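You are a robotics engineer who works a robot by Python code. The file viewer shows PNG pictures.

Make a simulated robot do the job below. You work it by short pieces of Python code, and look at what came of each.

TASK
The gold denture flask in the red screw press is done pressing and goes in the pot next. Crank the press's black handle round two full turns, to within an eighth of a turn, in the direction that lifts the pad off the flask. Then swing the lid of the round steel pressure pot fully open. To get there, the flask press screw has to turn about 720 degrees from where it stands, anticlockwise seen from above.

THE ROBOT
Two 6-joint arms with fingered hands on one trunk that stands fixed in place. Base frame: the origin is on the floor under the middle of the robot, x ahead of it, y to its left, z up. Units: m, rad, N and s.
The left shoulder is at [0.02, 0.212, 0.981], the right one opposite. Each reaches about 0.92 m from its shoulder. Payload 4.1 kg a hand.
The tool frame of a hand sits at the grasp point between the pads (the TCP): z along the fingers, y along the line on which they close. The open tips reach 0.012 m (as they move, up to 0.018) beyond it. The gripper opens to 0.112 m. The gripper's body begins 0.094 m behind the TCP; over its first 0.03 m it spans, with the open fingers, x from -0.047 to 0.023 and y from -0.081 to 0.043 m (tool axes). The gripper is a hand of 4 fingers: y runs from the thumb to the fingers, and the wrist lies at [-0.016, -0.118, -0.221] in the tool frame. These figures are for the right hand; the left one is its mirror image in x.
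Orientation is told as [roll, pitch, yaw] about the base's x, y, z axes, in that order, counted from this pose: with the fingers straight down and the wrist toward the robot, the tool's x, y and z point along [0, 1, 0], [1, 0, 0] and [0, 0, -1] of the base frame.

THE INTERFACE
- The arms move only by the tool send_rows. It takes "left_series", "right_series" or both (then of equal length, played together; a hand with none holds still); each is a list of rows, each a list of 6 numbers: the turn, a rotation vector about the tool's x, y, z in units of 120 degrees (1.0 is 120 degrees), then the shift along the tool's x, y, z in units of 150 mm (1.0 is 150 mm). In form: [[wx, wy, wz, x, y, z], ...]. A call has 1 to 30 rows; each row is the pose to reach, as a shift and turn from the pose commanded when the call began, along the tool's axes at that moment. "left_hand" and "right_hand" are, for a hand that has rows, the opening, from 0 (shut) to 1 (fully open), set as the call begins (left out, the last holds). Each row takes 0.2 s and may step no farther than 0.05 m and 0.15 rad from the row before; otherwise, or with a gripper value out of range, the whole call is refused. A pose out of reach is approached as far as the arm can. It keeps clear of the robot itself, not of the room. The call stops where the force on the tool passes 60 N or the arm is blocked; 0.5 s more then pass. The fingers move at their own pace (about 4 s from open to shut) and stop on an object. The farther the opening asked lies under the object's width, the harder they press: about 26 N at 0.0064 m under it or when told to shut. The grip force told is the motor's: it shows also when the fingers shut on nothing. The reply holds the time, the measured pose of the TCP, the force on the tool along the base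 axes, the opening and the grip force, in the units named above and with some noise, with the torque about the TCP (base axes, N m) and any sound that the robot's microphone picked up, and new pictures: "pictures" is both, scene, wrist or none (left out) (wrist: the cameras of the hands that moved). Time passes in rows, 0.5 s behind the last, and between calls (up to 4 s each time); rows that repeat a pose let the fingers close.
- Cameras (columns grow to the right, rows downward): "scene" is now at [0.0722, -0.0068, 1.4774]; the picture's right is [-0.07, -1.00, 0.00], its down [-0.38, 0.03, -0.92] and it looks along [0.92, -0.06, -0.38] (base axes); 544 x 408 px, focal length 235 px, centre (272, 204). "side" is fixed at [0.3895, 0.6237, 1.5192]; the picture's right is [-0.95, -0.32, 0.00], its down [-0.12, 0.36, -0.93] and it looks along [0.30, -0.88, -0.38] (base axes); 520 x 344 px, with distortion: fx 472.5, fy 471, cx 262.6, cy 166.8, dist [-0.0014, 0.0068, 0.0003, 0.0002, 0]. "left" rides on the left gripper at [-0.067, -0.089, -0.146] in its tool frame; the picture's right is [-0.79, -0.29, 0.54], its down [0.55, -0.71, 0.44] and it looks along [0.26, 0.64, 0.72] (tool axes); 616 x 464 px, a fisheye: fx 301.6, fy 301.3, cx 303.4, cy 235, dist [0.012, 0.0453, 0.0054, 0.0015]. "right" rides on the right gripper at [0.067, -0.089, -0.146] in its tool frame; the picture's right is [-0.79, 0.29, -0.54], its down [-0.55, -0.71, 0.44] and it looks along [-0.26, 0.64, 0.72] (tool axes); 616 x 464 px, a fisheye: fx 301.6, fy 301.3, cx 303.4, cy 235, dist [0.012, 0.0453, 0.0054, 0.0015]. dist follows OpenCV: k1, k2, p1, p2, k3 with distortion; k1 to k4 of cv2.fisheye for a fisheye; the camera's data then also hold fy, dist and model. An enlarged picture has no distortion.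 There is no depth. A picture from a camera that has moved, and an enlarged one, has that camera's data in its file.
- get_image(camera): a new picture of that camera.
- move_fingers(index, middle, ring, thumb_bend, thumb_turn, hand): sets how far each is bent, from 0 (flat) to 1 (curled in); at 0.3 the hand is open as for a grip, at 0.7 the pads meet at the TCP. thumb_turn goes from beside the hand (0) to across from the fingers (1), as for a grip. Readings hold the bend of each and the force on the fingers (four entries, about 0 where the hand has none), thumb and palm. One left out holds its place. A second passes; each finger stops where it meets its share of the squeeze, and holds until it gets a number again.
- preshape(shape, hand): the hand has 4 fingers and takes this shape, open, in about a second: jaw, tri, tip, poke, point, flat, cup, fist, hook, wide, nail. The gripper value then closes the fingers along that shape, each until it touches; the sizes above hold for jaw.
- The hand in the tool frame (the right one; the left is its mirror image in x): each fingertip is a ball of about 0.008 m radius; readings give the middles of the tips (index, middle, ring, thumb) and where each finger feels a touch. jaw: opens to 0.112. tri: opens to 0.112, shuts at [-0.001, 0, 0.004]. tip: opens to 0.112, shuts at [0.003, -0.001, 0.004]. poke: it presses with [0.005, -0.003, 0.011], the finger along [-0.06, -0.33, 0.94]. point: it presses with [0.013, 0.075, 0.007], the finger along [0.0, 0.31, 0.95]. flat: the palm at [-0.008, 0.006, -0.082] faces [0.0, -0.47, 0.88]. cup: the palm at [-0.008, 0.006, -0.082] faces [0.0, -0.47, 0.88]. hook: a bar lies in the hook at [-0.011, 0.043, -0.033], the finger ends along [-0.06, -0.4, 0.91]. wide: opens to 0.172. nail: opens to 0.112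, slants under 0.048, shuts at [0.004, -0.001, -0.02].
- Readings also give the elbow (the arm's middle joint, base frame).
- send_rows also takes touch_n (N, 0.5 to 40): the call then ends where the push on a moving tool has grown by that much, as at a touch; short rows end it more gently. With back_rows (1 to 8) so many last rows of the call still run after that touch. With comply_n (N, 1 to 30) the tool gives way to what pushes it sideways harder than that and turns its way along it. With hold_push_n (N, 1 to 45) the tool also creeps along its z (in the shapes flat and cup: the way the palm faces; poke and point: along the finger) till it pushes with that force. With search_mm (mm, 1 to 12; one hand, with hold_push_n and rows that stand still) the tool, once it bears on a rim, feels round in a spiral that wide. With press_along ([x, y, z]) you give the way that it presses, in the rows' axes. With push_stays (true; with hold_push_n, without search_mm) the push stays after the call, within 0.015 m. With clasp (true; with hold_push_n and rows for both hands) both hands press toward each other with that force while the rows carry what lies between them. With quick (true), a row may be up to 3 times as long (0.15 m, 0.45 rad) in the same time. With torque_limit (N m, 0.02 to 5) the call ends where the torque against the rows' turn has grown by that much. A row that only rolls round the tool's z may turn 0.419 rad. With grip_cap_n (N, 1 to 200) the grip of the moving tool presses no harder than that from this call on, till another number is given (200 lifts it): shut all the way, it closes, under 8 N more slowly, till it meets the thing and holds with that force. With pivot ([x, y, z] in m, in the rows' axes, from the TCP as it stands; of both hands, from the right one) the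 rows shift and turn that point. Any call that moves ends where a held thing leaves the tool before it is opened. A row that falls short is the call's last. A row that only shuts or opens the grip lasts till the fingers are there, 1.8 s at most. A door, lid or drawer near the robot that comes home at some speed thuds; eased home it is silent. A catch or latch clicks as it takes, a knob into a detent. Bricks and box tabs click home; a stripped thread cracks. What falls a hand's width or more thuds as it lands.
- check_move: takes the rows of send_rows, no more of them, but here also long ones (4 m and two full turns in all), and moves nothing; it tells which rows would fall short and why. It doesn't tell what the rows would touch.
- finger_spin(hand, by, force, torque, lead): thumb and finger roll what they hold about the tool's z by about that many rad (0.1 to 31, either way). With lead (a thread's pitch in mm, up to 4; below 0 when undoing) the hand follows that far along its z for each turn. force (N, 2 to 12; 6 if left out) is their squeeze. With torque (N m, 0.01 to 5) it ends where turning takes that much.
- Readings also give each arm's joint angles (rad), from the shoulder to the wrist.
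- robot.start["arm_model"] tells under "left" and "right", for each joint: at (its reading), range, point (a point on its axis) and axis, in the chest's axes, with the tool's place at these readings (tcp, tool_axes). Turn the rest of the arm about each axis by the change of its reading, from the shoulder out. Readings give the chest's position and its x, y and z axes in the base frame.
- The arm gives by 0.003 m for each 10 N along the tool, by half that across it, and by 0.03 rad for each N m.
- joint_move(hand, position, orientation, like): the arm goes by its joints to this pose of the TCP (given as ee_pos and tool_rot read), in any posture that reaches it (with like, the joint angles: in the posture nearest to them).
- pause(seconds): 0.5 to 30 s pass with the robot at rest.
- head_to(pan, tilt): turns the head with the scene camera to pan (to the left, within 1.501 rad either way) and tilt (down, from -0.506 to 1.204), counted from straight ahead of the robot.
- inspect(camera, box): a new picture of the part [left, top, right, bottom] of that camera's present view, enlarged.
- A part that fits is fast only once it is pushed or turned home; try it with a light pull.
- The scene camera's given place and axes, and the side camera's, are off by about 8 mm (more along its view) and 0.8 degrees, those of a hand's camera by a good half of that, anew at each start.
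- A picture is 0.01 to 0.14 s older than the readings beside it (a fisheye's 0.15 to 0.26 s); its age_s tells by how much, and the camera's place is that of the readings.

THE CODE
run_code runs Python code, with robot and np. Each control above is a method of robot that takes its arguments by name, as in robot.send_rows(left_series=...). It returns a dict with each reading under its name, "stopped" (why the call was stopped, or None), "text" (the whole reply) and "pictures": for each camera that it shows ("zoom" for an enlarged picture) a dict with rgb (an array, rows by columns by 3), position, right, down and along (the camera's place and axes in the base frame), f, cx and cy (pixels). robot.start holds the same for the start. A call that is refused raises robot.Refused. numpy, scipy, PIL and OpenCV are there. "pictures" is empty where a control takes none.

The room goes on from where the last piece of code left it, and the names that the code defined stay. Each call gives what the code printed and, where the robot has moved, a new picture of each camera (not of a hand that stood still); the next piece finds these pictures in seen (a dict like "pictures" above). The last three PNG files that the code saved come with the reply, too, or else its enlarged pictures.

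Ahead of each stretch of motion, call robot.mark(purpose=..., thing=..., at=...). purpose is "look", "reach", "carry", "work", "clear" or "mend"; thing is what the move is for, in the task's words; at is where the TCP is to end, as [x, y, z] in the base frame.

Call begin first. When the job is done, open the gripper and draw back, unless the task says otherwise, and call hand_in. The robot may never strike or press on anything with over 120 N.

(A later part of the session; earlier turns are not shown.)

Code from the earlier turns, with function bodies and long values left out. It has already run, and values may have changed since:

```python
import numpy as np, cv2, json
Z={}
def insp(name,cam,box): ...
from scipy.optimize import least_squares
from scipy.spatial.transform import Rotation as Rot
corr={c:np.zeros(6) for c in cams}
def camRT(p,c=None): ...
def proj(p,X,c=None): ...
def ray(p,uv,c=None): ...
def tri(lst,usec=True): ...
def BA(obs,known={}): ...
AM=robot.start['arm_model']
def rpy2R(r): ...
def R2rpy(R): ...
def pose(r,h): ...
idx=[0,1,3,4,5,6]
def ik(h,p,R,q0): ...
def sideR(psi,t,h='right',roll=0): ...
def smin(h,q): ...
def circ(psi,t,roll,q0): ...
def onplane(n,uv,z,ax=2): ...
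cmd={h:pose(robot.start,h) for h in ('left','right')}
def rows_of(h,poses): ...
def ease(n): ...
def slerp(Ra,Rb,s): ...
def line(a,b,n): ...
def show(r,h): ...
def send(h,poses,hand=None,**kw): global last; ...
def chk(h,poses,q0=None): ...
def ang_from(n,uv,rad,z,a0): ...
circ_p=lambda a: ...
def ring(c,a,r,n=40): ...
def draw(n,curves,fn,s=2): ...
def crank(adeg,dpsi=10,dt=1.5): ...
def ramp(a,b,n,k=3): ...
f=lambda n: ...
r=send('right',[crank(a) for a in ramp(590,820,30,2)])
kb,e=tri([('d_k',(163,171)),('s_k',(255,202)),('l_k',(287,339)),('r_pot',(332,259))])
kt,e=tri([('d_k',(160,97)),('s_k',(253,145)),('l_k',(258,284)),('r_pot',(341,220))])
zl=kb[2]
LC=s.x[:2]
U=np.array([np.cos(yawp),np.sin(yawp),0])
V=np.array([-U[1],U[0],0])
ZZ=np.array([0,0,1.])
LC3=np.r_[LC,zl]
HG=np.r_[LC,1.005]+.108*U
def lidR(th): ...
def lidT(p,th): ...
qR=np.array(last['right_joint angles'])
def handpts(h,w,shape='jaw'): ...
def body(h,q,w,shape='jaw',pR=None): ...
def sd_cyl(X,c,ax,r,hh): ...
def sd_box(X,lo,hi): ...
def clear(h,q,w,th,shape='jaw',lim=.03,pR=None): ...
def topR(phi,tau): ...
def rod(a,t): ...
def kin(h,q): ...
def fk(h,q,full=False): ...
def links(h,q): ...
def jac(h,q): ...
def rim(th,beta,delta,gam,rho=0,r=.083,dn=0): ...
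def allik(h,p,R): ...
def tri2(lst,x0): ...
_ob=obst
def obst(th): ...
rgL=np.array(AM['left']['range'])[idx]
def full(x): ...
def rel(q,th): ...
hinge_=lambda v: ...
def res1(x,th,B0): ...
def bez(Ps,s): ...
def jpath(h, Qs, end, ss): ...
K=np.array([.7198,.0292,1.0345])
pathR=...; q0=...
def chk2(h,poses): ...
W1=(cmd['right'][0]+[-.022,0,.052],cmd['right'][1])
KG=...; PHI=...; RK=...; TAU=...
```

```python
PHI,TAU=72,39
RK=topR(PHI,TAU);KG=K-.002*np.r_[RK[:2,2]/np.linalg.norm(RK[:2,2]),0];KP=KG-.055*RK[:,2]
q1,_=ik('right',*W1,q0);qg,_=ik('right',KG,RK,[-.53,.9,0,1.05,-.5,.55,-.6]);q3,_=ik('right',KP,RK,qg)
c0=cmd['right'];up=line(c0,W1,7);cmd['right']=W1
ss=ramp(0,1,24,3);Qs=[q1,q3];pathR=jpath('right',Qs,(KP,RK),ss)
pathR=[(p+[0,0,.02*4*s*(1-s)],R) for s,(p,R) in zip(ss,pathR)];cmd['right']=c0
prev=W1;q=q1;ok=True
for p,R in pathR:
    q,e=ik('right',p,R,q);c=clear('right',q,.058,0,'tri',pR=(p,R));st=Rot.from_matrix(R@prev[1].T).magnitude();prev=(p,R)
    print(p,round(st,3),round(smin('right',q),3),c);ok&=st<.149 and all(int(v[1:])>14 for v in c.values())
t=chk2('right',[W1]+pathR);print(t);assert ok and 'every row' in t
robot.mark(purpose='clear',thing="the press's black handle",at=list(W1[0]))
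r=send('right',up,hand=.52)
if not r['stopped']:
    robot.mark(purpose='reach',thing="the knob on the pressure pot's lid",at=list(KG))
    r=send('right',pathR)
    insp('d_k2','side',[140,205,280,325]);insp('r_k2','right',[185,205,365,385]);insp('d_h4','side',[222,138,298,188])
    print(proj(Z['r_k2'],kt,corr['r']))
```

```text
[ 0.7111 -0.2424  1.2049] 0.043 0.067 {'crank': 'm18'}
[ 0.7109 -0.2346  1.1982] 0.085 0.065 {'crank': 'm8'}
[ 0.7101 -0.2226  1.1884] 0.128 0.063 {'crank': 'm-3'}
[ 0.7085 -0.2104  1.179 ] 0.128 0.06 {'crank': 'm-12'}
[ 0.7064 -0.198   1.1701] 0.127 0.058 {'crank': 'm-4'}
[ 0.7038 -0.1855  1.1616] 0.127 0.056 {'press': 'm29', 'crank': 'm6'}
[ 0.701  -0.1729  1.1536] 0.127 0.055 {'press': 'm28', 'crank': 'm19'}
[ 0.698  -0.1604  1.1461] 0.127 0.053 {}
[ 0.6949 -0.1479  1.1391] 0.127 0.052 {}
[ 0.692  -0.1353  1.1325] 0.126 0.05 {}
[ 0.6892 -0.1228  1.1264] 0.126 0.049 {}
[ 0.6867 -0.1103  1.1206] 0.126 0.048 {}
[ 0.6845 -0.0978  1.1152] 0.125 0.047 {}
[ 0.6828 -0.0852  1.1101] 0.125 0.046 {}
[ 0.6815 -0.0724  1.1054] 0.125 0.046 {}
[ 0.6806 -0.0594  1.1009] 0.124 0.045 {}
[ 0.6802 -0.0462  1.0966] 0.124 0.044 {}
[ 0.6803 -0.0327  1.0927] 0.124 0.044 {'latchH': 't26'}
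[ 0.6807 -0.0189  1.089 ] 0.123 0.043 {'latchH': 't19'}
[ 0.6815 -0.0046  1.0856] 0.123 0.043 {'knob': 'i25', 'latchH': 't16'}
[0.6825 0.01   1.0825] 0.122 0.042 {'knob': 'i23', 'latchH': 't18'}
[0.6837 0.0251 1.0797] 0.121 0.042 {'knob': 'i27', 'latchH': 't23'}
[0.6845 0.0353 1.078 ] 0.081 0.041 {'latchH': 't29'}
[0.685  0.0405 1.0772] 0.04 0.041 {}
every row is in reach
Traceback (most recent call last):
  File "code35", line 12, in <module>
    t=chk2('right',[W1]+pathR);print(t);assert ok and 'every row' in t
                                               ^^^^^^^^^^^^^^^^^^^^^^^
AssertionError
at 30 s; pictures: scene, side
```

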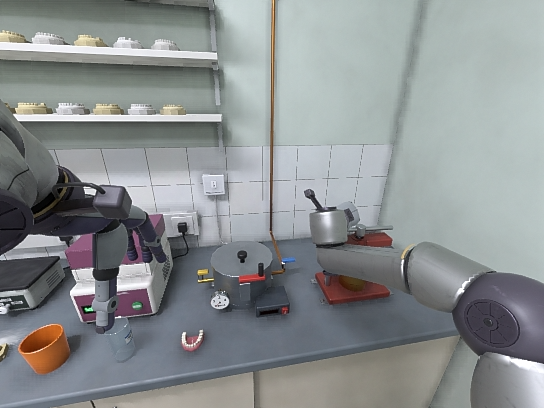

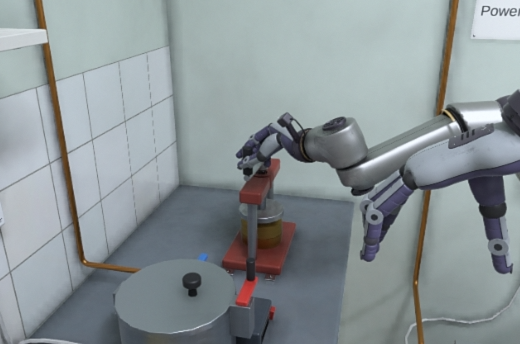

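```python
Ps=[W1[0],W1[0]+[-.045,.11,-.005],KP+[-.04,-.03,.055],KP]
pathR=[(bez(Ps,s),R) for s,(p,R) in zip(ss,pathR)]
prev=W1;q=q1;ok=True
for p,R in pathR:
    q,e=ik('right',p,R,q);c=clear('right',q,.058,0,'tri',pR=(p,R));st=Rot.from_matrix(R@prev[1].T).magnitude();prev=(p,R)
    print(p,q.round(2),round(st,3),round(smin('right',q),3),c);ok&=st<.149 and e<1e-4 and all(int(v[1:])>14 for v in c.values())
t=chk2('right',[W1]+pathR);print(t);assert ok and 'every row' in t
robot.mark(purpose='clear',thing="the press's black handle",at=list(W1[0]))
r=send('right',up,hand=.52)
if not r['stopped']:
    robot.mark(purpose='reach',thing="the knob on the pressure pot's lid",at=list(KG))
    r=send('right',pathR)
    insp('d_k2','side',[140,205,280,325]);insp('r_k2','right',[185,205,365,385]);insp('d_h4','side',[222,138,298,188])
    print(proj(Z['r_k2'],kt,corr['r']))
```

```text
[ 0.709  -0.2412  1.208 ] [-0.31  0.47  0.    1.53 -1.69  0.92  2.6 ] 0.043 0.067 {'crank': 'm19'}
[ 0.705  -0.2311  1.2072] [-0.34  0.47  0.    1.51 -1.64  0.92  2.47] 0.085 0.066 {'crank': 'm15'}
[ 0.6993 -0.2155  1.2053] [-0.37  0.48  0.    1.47 -1.55  0.92  2.29] 0.128 0.064 {'crank': 'm13'}
[ 0.694  -0.1996  1.2028] [-0.4   0.49  0.    1.44 -1.47  0.92  2.11] 0.128 0.062 {'crank': 'm15'}
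[ 0.689  -0.1835  1.1995] [-0.43  0.5   0.    1.4  -1.39  0.93  1.93] 0.127 0.06 {'crank': 'm24'}
[ 0.6845 -0.1674  1.1956] [-0.45  0.52  0.    1.36 -1.32  0.93  1.76] 0.127 0.058 {}
[ 0.6803 -0.1512  1.1911] [-0.48  0.54  0.    1.32 -1.25  0.93  1.59] 0.127 0.057 {}
[ 0.6765 -0.135   1.1861] [-0.5   0.56  0.    1.28 -1.18  0.94  1.43] 0.127 0.055 {}
[ 0.6732 -0.1191  1.1806] [-0.52  0.58  0.    1.24 -1.12  0.93  1.28] 0.127 0.054 {}
[ 0.6703 -0.1033  1.1746] [-0.53  0.6   0.    1.21 -1.07  0.93  1.12] 0.126 0.052 {}
[ 0.668  -0.0879  1.1682] [-0.55  0.62  0.    1.18 -1.01  0.92  0.98] 0.126 0.051 {}
[ 0.6661 -0.0729  1.1615] [-0.56  0.64  0.    1.15 -0.96  0.91  0.83] 0.126 0.049 {}
[ 0.6648 -0.0584  1.1545] [-0.57  0.66  0.    1.13 -0.91  0.89  0.69] 0.125 0.048 {}
[ 0.664  -0.0444  1.1472] [-0.58  0.68  0.    1.12 -0.86  0.87  0.55] 0.125 0.047 {}
[ 0.6638 -0.0312  1.1397] [-0.59  0.7   0.    1.1  -0.82  0.85  0.42] 0.125 0.047 {}
[ 0.6641 -0.0186  1.132 ] [-0.6   0.71  0.    1.1  -0.78  0.82  0.28] 0.124 0.046 {}
[ 0.6651 -0.007   1.1242] [-0.6   0.72  0.    1.1  -0.73  0.79  0.15] 0.124 0.045 {}
[0.6667 0.0038 1.1163] [-0.6   0.73  0.    1.11 -0.69  0.75  0.01] 0.124 0.045 {}
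[0.669  0.0135 1.1083] [-0.6   0.74  0.    1.12 -0.65  0.7  -0.12] 0.123 0.044 {'latchH': 't30'}
[0.6719 0.0221 1.1004] [-0.6   0.75  0.    1.13 -0.61  0.66 -0.26] 0.123 0.044 {'latchH': 't26'}
[0.6756 0.0296 1.0926] [-0.6   0.76  0.    1.14 -0.56  0.61 -0.41] 0.122 0.043 {'latchH': 't26'}
[0.6799 0.0357 1.0848] [-0.59  0.76  0.    1.16 -0.51  0.56 -0.57] 0.121 0.042 {'latchH': 't30'}
[0.6832 0.0391 1.0798] [-0.58  0.77  0.    1.17 -0.47  0.53 -0.68] 0.081 0.041 {}
[0.685  0.0405 1.0772] [-0.58  0.77  0.    1.17 -0.45  0.51 -0.74] 0.04 0.041 {}
every row is in reach
Traceback (most recent call last):
  File "code36", line 8, in <module>
    t=chk2('right',[W1]+pathR);print(t);assert ok and 'every row' in t
                                               ^^^^^^^^^^^^^^^^^^^^^^^
AssertionError
at 30 s; pictures: scene, side
```

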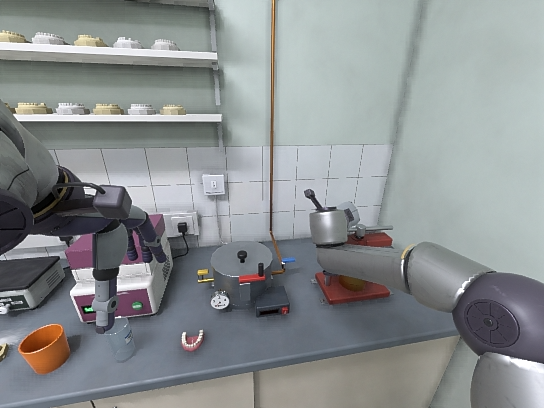

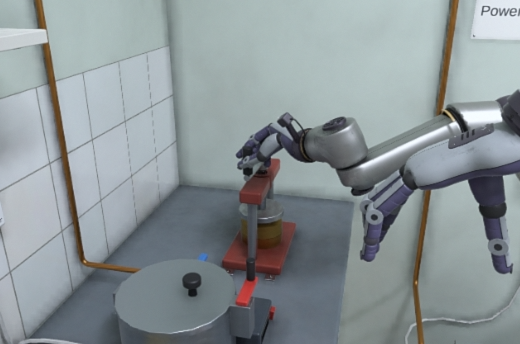

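```python
Ps=[W1[0],W1[0]+[-.045,.11,.018],KP+[-.04,-.03,.055],KP]
pathR=[(bez(Ps,s),R) for s,(p,R) in zip(ss,pathR)]
prev=W1;q=q1;ok=True
for p,R in pathR:
    q,e=ik('right',p,R,q);c=clear('right',q,.058,0,'tri',pR=(p,R));st=Rot.from_matrix(R@prev[1].T).magnitude();prev=(p,R)
    ok&=st<.149 and e<1e-4 and all(int(v[1:])>14 for v in c.values())
t=chk2('right',[W1]+pathR);print(t);assert ok and 'every row' in t
robot.mark(purpose='clear',thing="the press's black handle",at=list(W1[0]))
r=send('right',up,hand=.52)
if not r['stopped']:
    robot.mark(purpose='reach',thing="the knob on the pressure pot's lid",at=list(KG))
    r=send('right',pathR)
    insp('d_k2','side',[140,205,280,325]);insp('r_k2','right',[185,205,365,385]);insp('d_h4','side',[222,138,298,188])
    print(proj(Z['r_k2'],kt,corr['r']))
```

```text
every row is in reach
t 31.6 stopped None 
 pos [ 0.7115 -0.2459  1.2084] err mm [0.5 0.4 0.1] rot err [ 0.001 -0.     0.005]
  contact_force [0.3, -1.1, 0.4]
  torque [0.01, 0.01, 0.02]
  gripper_width 0.0559
  grip_force 0.1
  bend [0.49, 0.49, 0.94, 0.5, 1.0]
  finger forces [0.0, 0.1, 0.0, 0.0, 0.0, 0.0]
  fingertips [[0.0094, 0.0377, 0.0047], [-0.0111, 0.0369, 0.0054], [-0.0272, -0.0225, -0.0443], [0.0004, -0.0369, 0.0036]]
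  joint angles [-0.298, 0.471, 0.0, 1.539, -1.721, 0.911, 2.658]
  | right joints allow a turn about the tool's z of: [0.698, -0.873]
t 36.9 stopped None 
 pos [0.6841 0.0397 1.0789] err mm [-0.9 -0.8  1.7] rot err [-0.004  0.005  0.   ]
  contact_force [0.2, 0.6, -0.4]
  torque [0.03, 0.01, -0.02]
  gripper_width 0.0559
  grip_force 0.0
  bend [0.49, 0.49, 0.94, 0.5, 1.0]
  finger forces [0.0, 0.0, 0.1, 0.1, 0.0, 0.1]
  fingertips [[0.0094, 0.0377, 0.0047], [-0.0111, 0.0369, 0.0054], [-0.0272, -0.0225, -0.0443], [0.0004, -0.0369, 0.0036]]
  joint angles [-0.578, 0.77, 0.0, 1.159, -0.438, 0.525, -0.749]
  | right joints allow a turn about the tool's z of: [0.0, -0.349]
[339.4762 350.9998]
at 37 s; pictures: scene, right, side, 093_zoom.png, 094_zoom.png, 095_zoom.png
```

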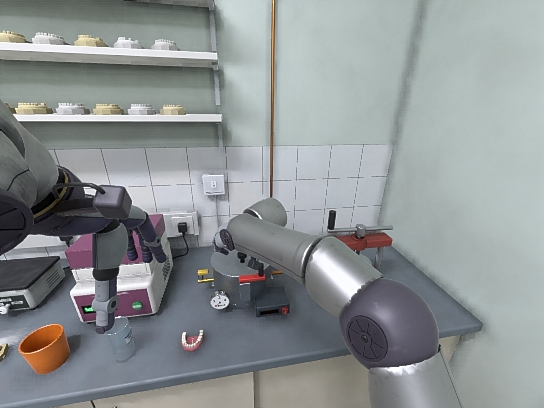

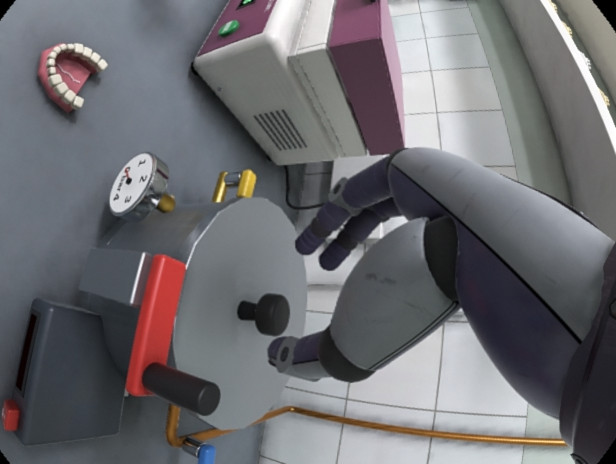

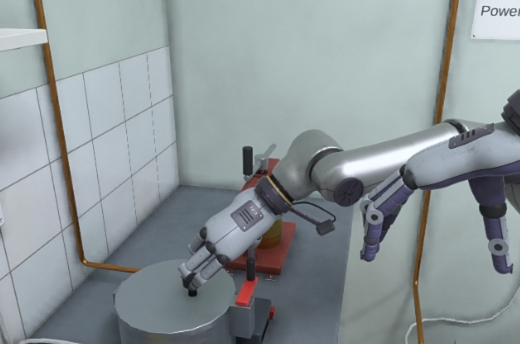

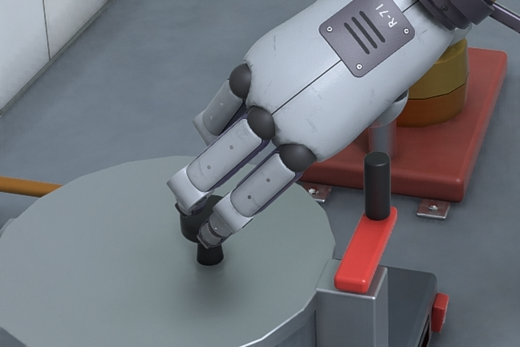

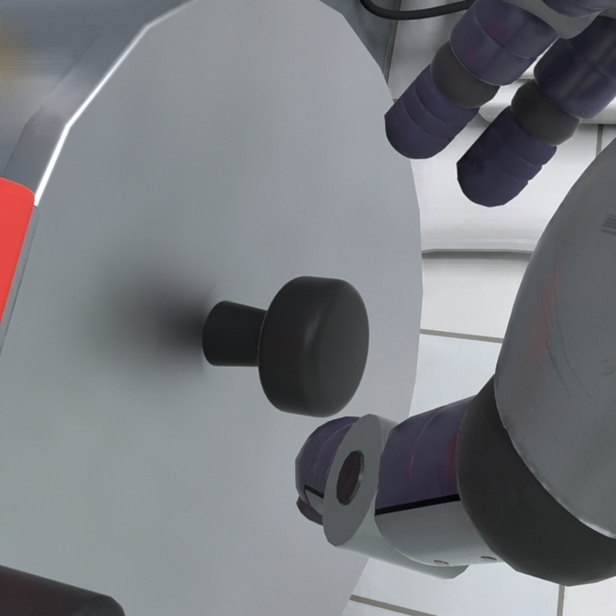

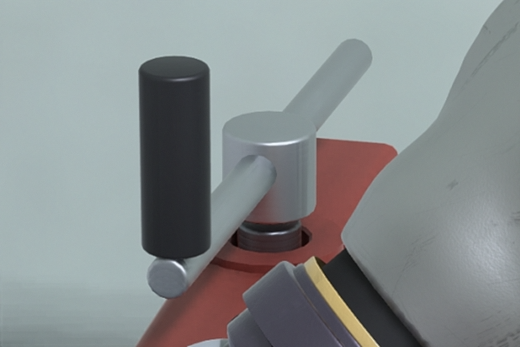

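```python
robot.mark(purpose='reach',thing="the knob on the pressure pot's lid",at=list(KG))
r=send('right',line(cmd['right'],(KG,RK),6),hand=.42)
if not r['stopped']: r=send('right',[(KG,RK)],hand=0,grip_cap_n=18)
insp('d_k3','side',[140,225,280,344]);insp('r_k3','right',[215,205,395,385]);insp('l_k3','left',[300,88,420,188])
```

```text
t 38.3 stopped None 
 pos [0.7177 0.0297 1.0338] err mm [-0.2 -0.1 -0.7] rot err [-0.001  0.006 -0.002]
  contact_force [-0.1, 0.0, -0.7]
  torque [0.0, 0.03, -0.02]
  gripper_width 0.0473
  grip_force 0.2
  bend [0.53, 0.53, 0.94, 0.53, 1.0]
  finger forces [0.1, 0.0, 0.1, 0.1, 0.0, 0.0]
  fingertips [[0.0084, 0.0313, 0.0043], [-0.0114, 0.0326, 0.0042], [-0.027, -0.0204, -0.0447], [-0.0003, -0.0321, 0.0029]]
  joint angles [-0.513, 0.866, 0.0, 1.086, -0.379, 0.483, -0.841]
  | right joints allow a turn about the tool's z of: [0.0, -0.349]
t 41.4 stopped None 
 pos [0.7182 0.0285 1.0336] err mm [ 0.3 -1.3 -0.9] rot err [ 0.     0.007 -0.002]
  contact_force [-1.7, 0.5, -3.5]
  torque [0.06, -0.02, 0.06]
  gripper_width 0.0212
  grip_force 16.1
  bend [0.67, 0.61, 1.0, 0.63, 1.0]
  finger forces [6.5, 4.9, 0.0, 0.0, 10.7, 0.0]
  fingertips [[0.0072, 0.0126, 0.0037], [-0.0112, 0.0208, 0.0046], [-0.0267, -0.0255, -0.0618], [0.0014, -0.018, 0.0031]]
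  joint angles [-0.513, 0.867, 0.0, 1.084, -0.374, 0.482, -0.846]
  | right_touch: [[0.0044, 0.0117, -0.0005], [-0.0087, 0.015, 0.0034], -, [-0.0013, -0.0145, -0.0031]]
  | right joints allow a turn about the tool's z of: [0.0, -0.349]
at 41 s; pictures: scene, right, side, 099_zoom.png, 100_zoom.png, 101_zoom.png
```

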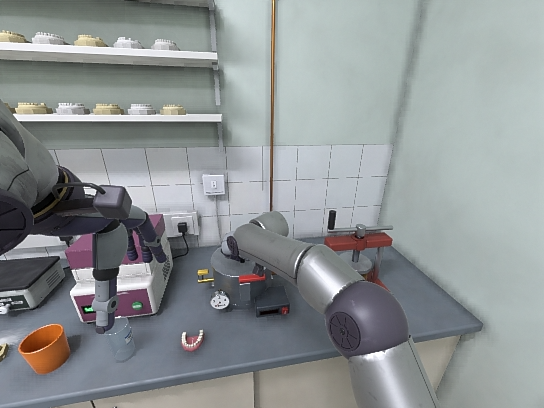

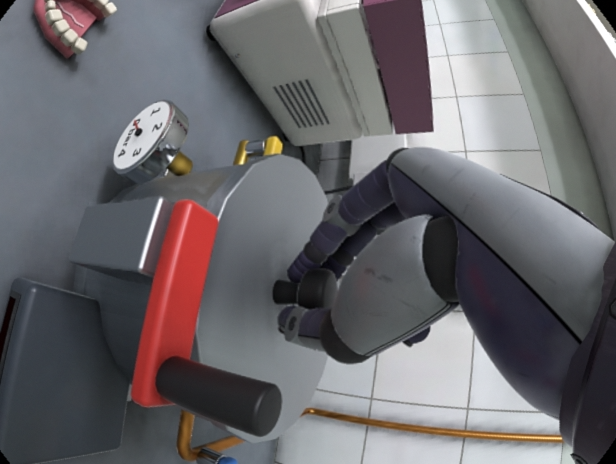

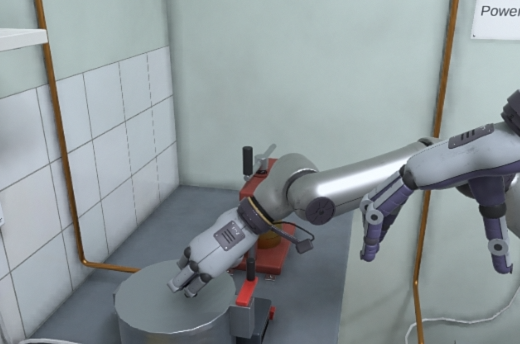

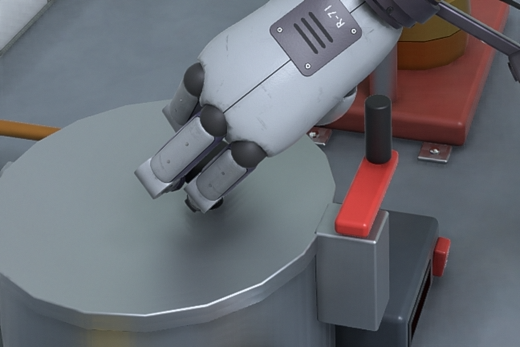

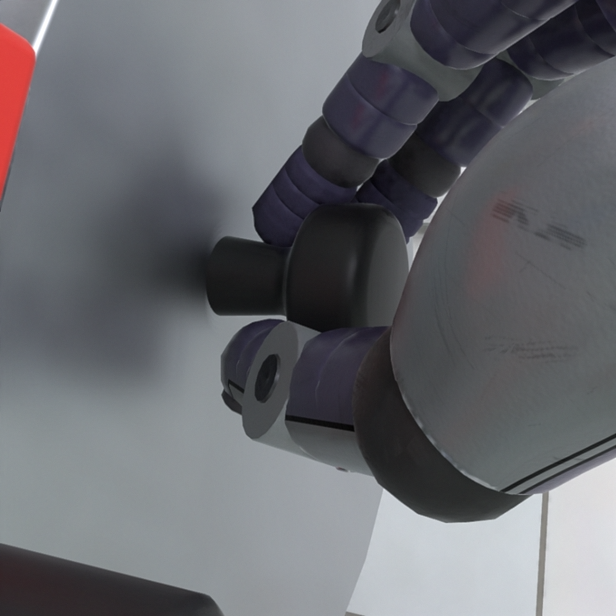

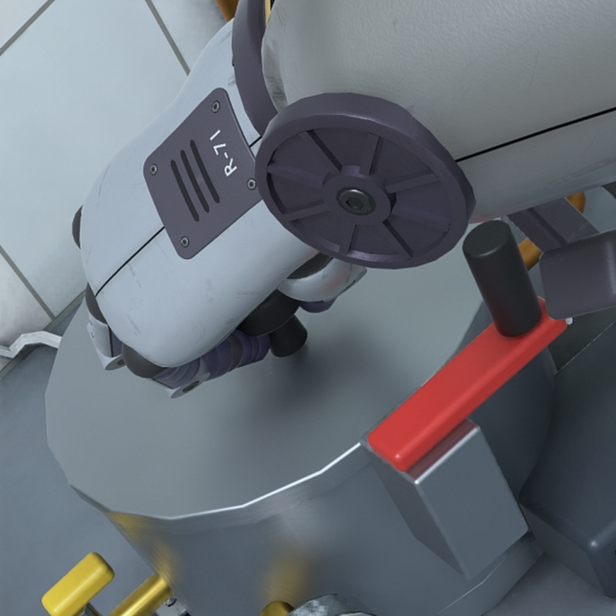

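```python
def knobpose(th): return lidT(KG,th),slerp(RK,lidR(th)@topR(PHI,TAU+th),.5)
lift=[knobpose(t) for t in ramp(0,17,9,2)]
t=chk2('right',lift);print(t);assert 'every row' in t
robot.mark(purpose='work',thing="the lid of the pressure pot",at=list(lift[-1][0]))
r=send('right',lift,touch_n=15)
insp('d_k4','side',[100,215,290,344]);insp('r_k4','right',[215,205,395,385]);insp('l_k4','left',[290,78,430,198])
```

```text
every row is in reach
t 43.6 stopped None 
 pos [0.7344 0.0308 1.0752] err mm [ 1.8 -0.5  1.1] rot err [ 0.002  0.002 -0.   ]
  contact_force [1.9, -0.9, -12.3]
  torque [0.11, 0.05, -0.03]
  gripper_width 0.0184
  grip_force 17.6
  bend [0.67, 0.61, 1.0, 0.64, 1.0]
  finger forces [8.0, 9.1, 0.0, 0.0, 14.3, 0.1]
  fingertips [[0.0072, 0.0126, 0.0037], [-0.0112, 0.0208, 0.0046], [-0.0278, -0.025, -0.0631], [0.0024, -0.0155, 0.0039]]
  joint angles [-0.539, 0.979, 0.0, 0.695, -0.311, 0.785, -0.976]
  | right_touch: [[0.0051, 0.0091, 0.0034], [-0.0098, 0.0158, 0.0038], -, [-0.0017, -0.0126, -0.0011]]
  | right joints allow a turn about the tool's z of: [0.175, 0.0]
at 44 s; pictures: scene, right, side, 105_zoom.png, 106_zoom.png, 107_zoom.png
```

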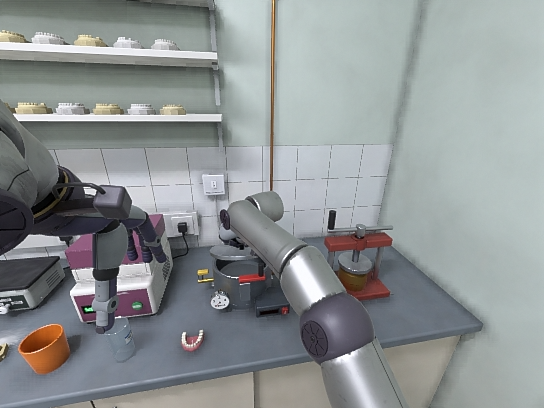

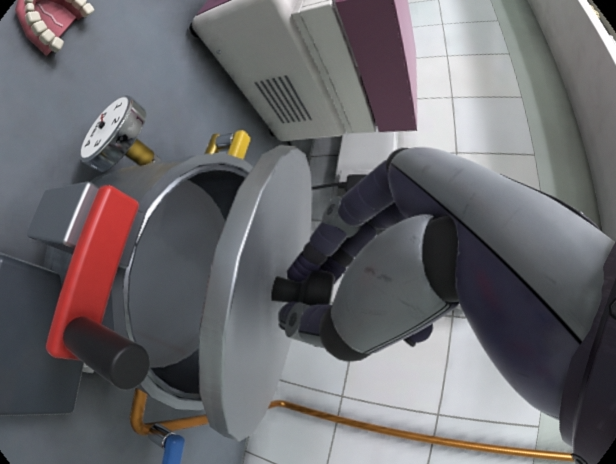

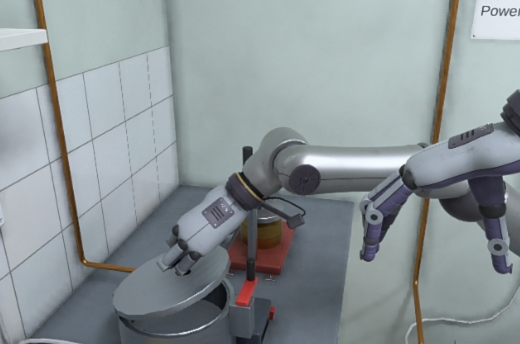

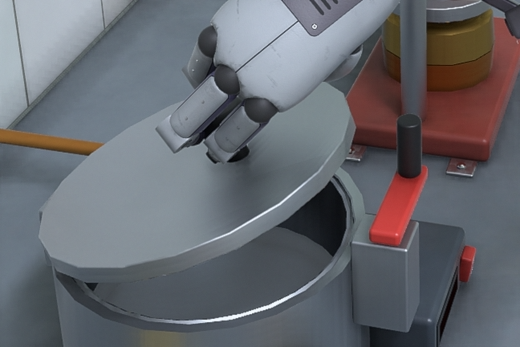

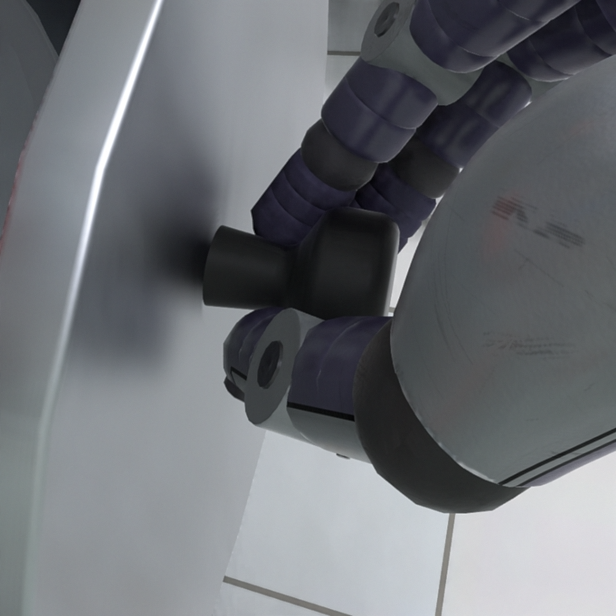

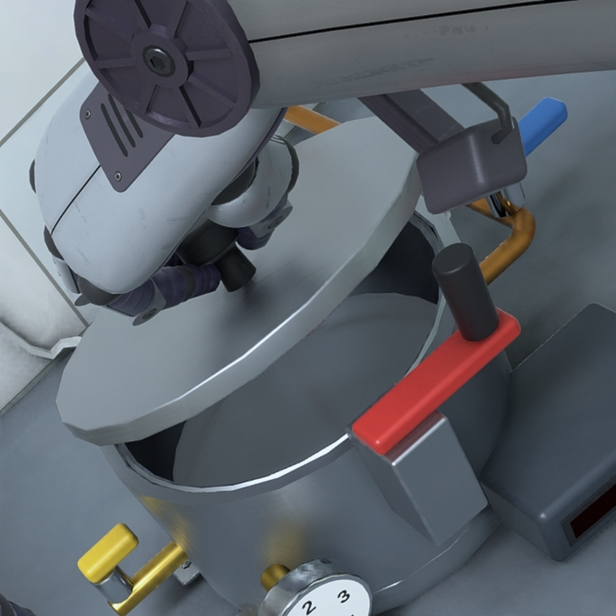

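```python
def lidcurves(th,tk=.012):
    n=lidR(th)@ZZ
    return [ring(lidT(LC3,th),n,.1025,80),ring(lidT(LC3-tk*ZZ,th),n,.1025,80),ring(lidT(kb,th),n,.008),ring(np.r_[LC,zl-tk],ZZ,.1,80)]
Z['r_6']=seen['right']
print(tri([('r_k4',(214,266)),('l_k4',(240,277))]),lidT(kb,17),lidT(kb,16))
draw('d_k4',lidcurves(16.5),'a.png');draw('l_k4',lidcurves(16.5),'b.png',1.5);draw('r_6',lidcurves(16.5),'c.png',2)
```

```text
(array([0.7289, 0.0314, 1.0558]), [np.float64(0.2), np.float64(0.2)]) [0.7292 0.0302 1.053 ] [0.7284 0.0301 1.0508]
at 44 s; pictures: a.png, b.png, c.png
```

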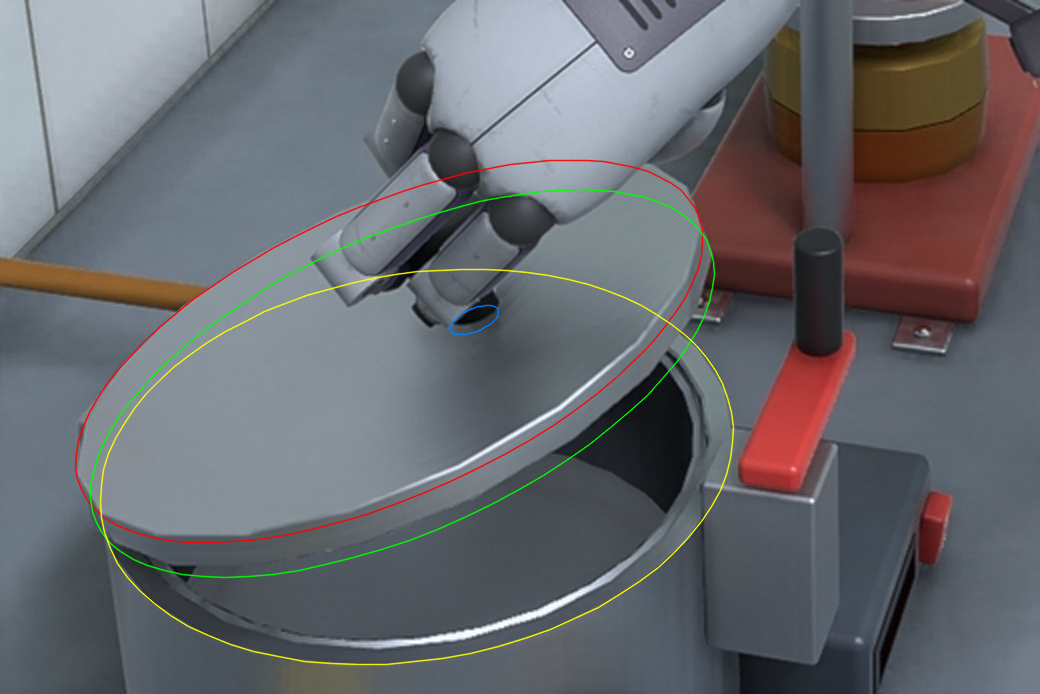

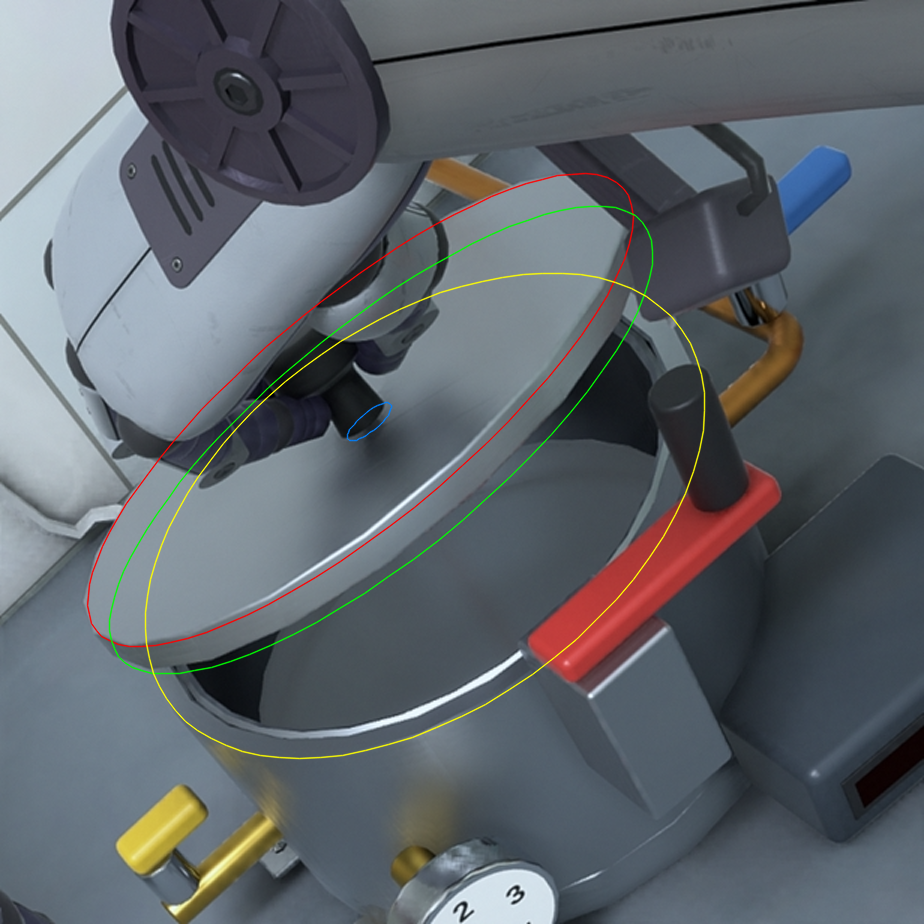

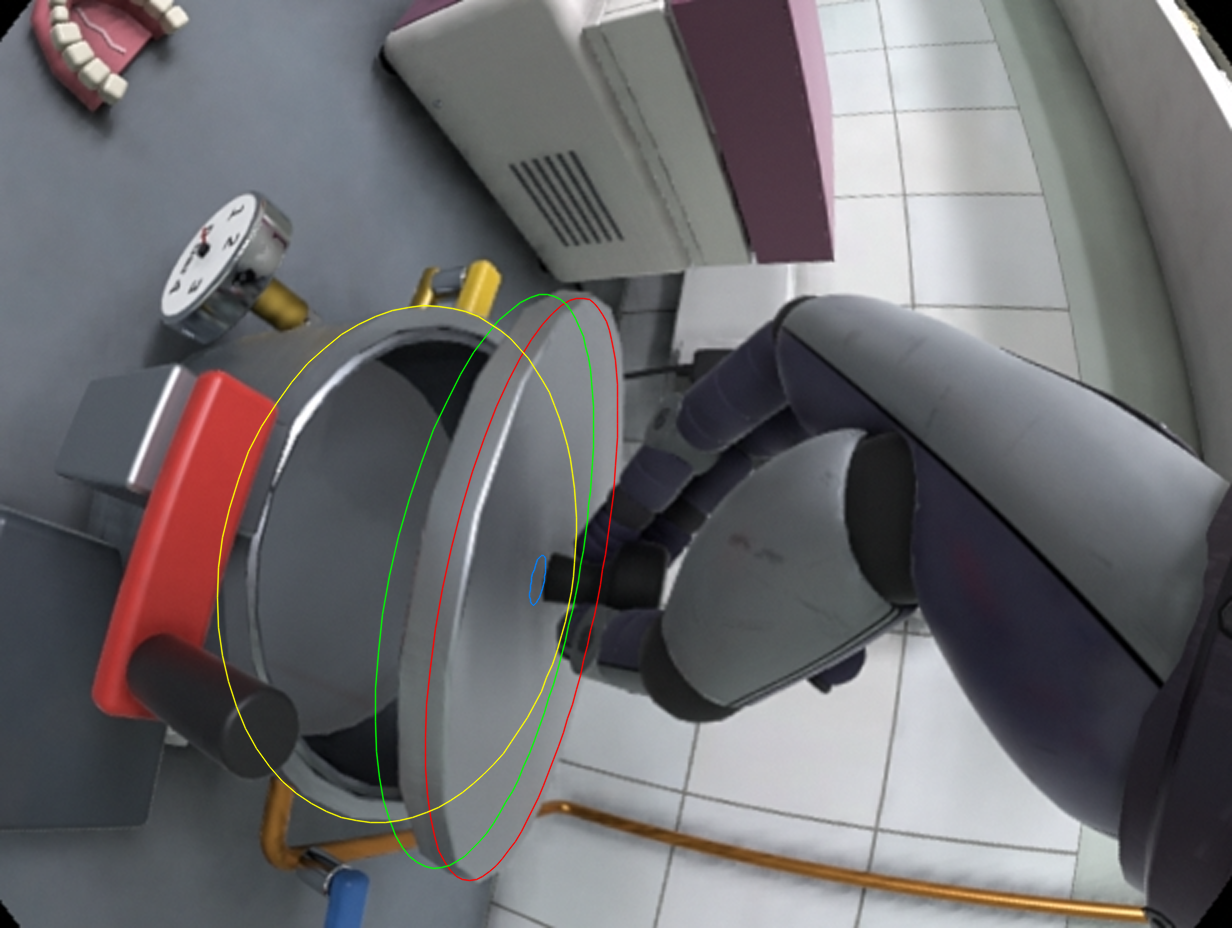

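```python
top={'d_k4':np.array([(78,478),(160,535),(250,533),(460,468),(562,408),(640,342),(686,280),(697,225),(680,185)])/2,
'l_k4':np.array([(87,592),(100,637),(160,643),(258,604),(373,532),(490,433),(578,327),(622,237)])/1.5,'r_6':np.array([(521,372),(488,475),(462,620),(448,760)])/2}
bot={'d_k4':np.array([(177,565),(265,562),(472,495),(575,435),(655,365)])/2,'l_k4':np.array([(180,668),(278,630),(395,560),(510,462)])/1.5,'r_6':np.array([(435,480),(408,610),(400,750)])/2}
def cdist(n,curve,pts):
    uv=proj(Z[n],curve,corr[n[0]]);a=uv[:-1];d=np.diff(uv,axis=0);out=[]
    for p in pts:
        t=np.clip(((p-a)*d).sum(1)/(d*d).sum(1),0,1);e=p-a-t[:,None]*d;i=np.linalg.norm(e,axis=1).argmin();out.append((d[i,0]*e[i,1]-d[i,1]*e[i,0])/np.linalg.norm(d[i]))
    return out
def fitres(x):
    global HG
    HG=np.r_[LC,x[2]]+x[1]*U;c=lidcurves(x[0],x[3]);r=[]
    for n in top: r+=cdist(n,c[0],top[n])+cdist(n,c[1],bot[n])
    return np.r_[r,(x[1]-.106)/.006,(x[2]-1.005)/.005]
s=least_squares(fitres,[17.5,.108,1.005,.01],x_scale=[1,.001,.001,.001]);fitres(s.x);print(s.x,s.fun.round(1));TH0=s.x[0]
qR=np.array(last['right_joint angles']);BR,labR=body('right',qR,.05,'tri',pR=pose(last,'right'))
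def dRH(B):
    d=np.linalg.norm(B[:,None,:3]-BR[None,:,:3],axis=2)-B[:,None,3]-BR[None,:,3];i,j=np.unravel_index(d.argmin(),d.shape);return d[i,j],i,j
for beta,delta,gam in [(50,42,-10),(58,45,-12),(58,48,-5),(65,48,-12),(70,50,-12),(50,50,-5),(40,45,0)]:
    p,R=rim(TH0,beta,delta,gam);q,e=ik('left',p,R,[-.06,.67,0,1.81,-.7,-.91,.31]);B,lab=body('left',q,.032);d,i,j=dRH(B)
    print(beta,delta,gam,p,q.round(2),round(e,4),clear('left',q,.032,TH0,lim=.04),'right hand',round(d*1000),lab[i],labR[j])
```

```text
[17.3965  0.107   1.0056  0.0104] [-0.5 -0.5 -1.1 -0.2 -0.3 -0.2 -0.  -1.   0.2 -0.7 -1.7 -2.1 -1.4 -1.2 -0.4  2.1  3.   2.4  3.3  3.9  1.5 -1.4  3.2  1.7  3.5  3.3  1.8 -1.5 -5.9 -5.6 -0.3
 -2.6 -3.6  0.2  0.1]
50 42 -10 [0.6985 0.0915 1.0561] [-0.08  0.71  0.    1.88 -0.58 -1.14  0.21] 0.0 {'lid': 'm10', 'knob': 'i33', 'pot': 't21', 'glass': 'w19'} right hand -1 i i
58 45 -12 [0.7067 0.0991 1.0533] [-0.03  0.72  0.    1.82 -0.71 -1.09  0.31] 0.0 {'lid': 't9', 'knob': 'i36', 'pot': 't19', 'glass': 'w8'} right hand 1 i i
58 48 -5 [0.7067 0.0991 1.0533] [-0.01  0.79  0.    1.8  -0.73 -1.27  0.32] 0.0 {'lid': 'm11', 'knob': 'i39', 'pot': 't16', 'glass': 'w-16'} right hand 1 i i
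65 48 -12 [0.7147 0.1047 1.0507] [ 0.01  0.76  0.    1.75 -0.81 -1.1   0.4 ] 0.0 {'lid': 't9', 'knob': 'i40', 'pot': 't16', 'glass': 'w-3'} right hand 5 i i
70 50 -12 [0.7208 0.1081 1.0487] [ 0.03  0.78  0.    1.7  -0.87 -1.11  0.46] 0.0 {'lid': 't9', 'pot': 't14', 'glass': 'w-8', 'box': 'w31'} right hand 9 i i
50 50 -5 [0.6985 0.0915 1.0561] [-0.01  0.78  0.    1.81 -0.75 -1.29  0.33] 0.0 {'lid': 'm11', 'knob': 'i36', 'pot': 't19', 'glass': 'w-14'} right hand 0 i i
40 45 0 [0.6897 0.0803 1.0592] [-0.08  0.79  0.    1.89 -0.58 -1.4   0.18] 0.0 {'lid': 't11', 'knob': 'i34', 'pot': 't19', 'glass': 'w18'} right hand 1 m i
at 44 s; pictures: none, as the robot has not moved
```

```python
def obst(th):
    o=_ob(th);o['box']=lambda X:np.minimum(sd_box(X,[.68,.295,.88],[.9,.55,1.115]),sd_box(X,[.638,.286,.88],[.9,.55,1.003]))
    o['glass']=lambda X:sd_cyl(X,np.array([.536,.335,.927]),ZZ,.036,.046);o['denture']=lambda X:sd_cyl(X,np.array([.545,.163,.895]),ZZ,.04,.015);return o
BR,labR=body('right',qR,.042,'tri',pR=pose(last,'right'))
def lidcoord(X,th):
    pl=HG+lidR(th).T@(X-HG)-(LC3-.005*ZZ);return np.hypot(*pl[:2]),pl[2]
def res0(x,w,rt):
    q=full(x);th=TH0;r_,dn,beta,delta,gam,rho=rel(q,th);B,lab=body('left',q,w);tt=B[list(lab).index('t'),:3];r_t,n_t=lidcoord(tt,th)
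    out=[(r_t-rt)/.0005,(n_t+.020)/.0005,(beta-60)/15,(delta-beta)/40,hinge_(abs(delta-beta)-35)/3,gam/30,hinge_(-24-gam)/2,rho/8,hinge_(.016-dRH(B)[0])/.002]
    for k,f in obst(th).items():
        if k in('press','crank'): continue
        d=(f(B[:,:3])-B[:,3]).min();out.append(hinge_({'pot':.012,'knob':.012,'lid':.004}.get(k,.035)-d)/(.001 if k=='lid' else .003))
    return np.array(out)
sol={}
for w,rt in ((.026,.086),(.026,.09),(.032,.088)):
    s=least_squares(lambda x:res0(x,w,rt),[-.03,.72,1.82,-.71,-1.0,.31],bounds=(rgL[:,0]+.08,rgL[:,1]-.08),max_nfev=100);q=full(s.x);sol[w,rt]=q
    B,lab=body('left',q,w);d,i,j=dRH(B);print(w,rt,q.round(2),np.round(rel(q,TH0),3),clear('left',q,w,TH0,lim=.045),round(d*1000),lab[i],labR[j],[np.round(lidcoord(B[list(lab).index(k),:3],TH0),3) for k in 'imrt'])
    print(chk2('left',[fk('left',q)]))
Z['l_5']=robot.get_image(camera='left')['pictures']['left']
def balls(n,B):
    R_,t_=camRT(Z[n],corr[n[0]]);return [ring(b[:3],(b[:3]-t_)/np.linalg.norm(b[:3]-t_),b[3],24) for b in B]
draw('d_k4',balls('d_k4',BR[::2]),'a.png');draw('l_5',balls('l_5',np.r_[BR[:48:4],BR[48:]]),'b.png',2)
```

```text
0.026 0.086 [-0.09  0.83  0.    1.85 -0.42 -1.42  0.09] [ 0.09   0.001 67.189 35.68   2.749 -2.173] {'lid': 't7', 'pot': 't14', 'glass': 'w35', 'denture': 'a35'} 16 i i [array([0.084, 0.022]), array([0.094, 0.022]), array([0.11 , 0.021]), array([ 0.086, -0.02 ])]
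left hand would fall short: row 1 (row 1: joint 4 at its end (1 is at the shoulder); short by 0.234 m and 0.803 rad; another posture of the arm reaches the last pose)
0.026 0.09 [-0.08  0.81  0.    1.87 -0.42 -1.41  0.08] [ 0.094  0.001 64.575 35.595  2.166 -1.872] {'lid': 't7', 'pot': 't17', 'glass': 'w35', 'denture': 'a41'} 16 i i [array([0.087, 0.022]), array([0.097, 0.022]), array([0.113, 0.021]), array([ 0.09, -0.02])]
left hand would fall short: row 1 (row 1: the arm can't take that pose from this posture; short by 0.238 m and 0.82 rad; another posture of the arm reaches the last pose)
0.032 0.088 [-0.09  0.82  0.    1.85 -0.4  -1.41  0.09] [ 0.092  0.004 68.176 35.169  2.627 -2.677] {'lid': 't7', 'pot': 't15', 'glass': 'w35', 'denture': 'a39'} 16 i i [array([0.086, 0.028]), array([0.097, 0.027]), array([0.113, 0.026]), array([ 0.088, -0.02 ])]
left hand would fall short: row 1 (row 1: the arm can't take that pose from this posture; short by 0.241 m and 0.82 rad; another posture of the arm reaches the last pose)
at 44 s; pictures: scene, side, a.png, b.png
```

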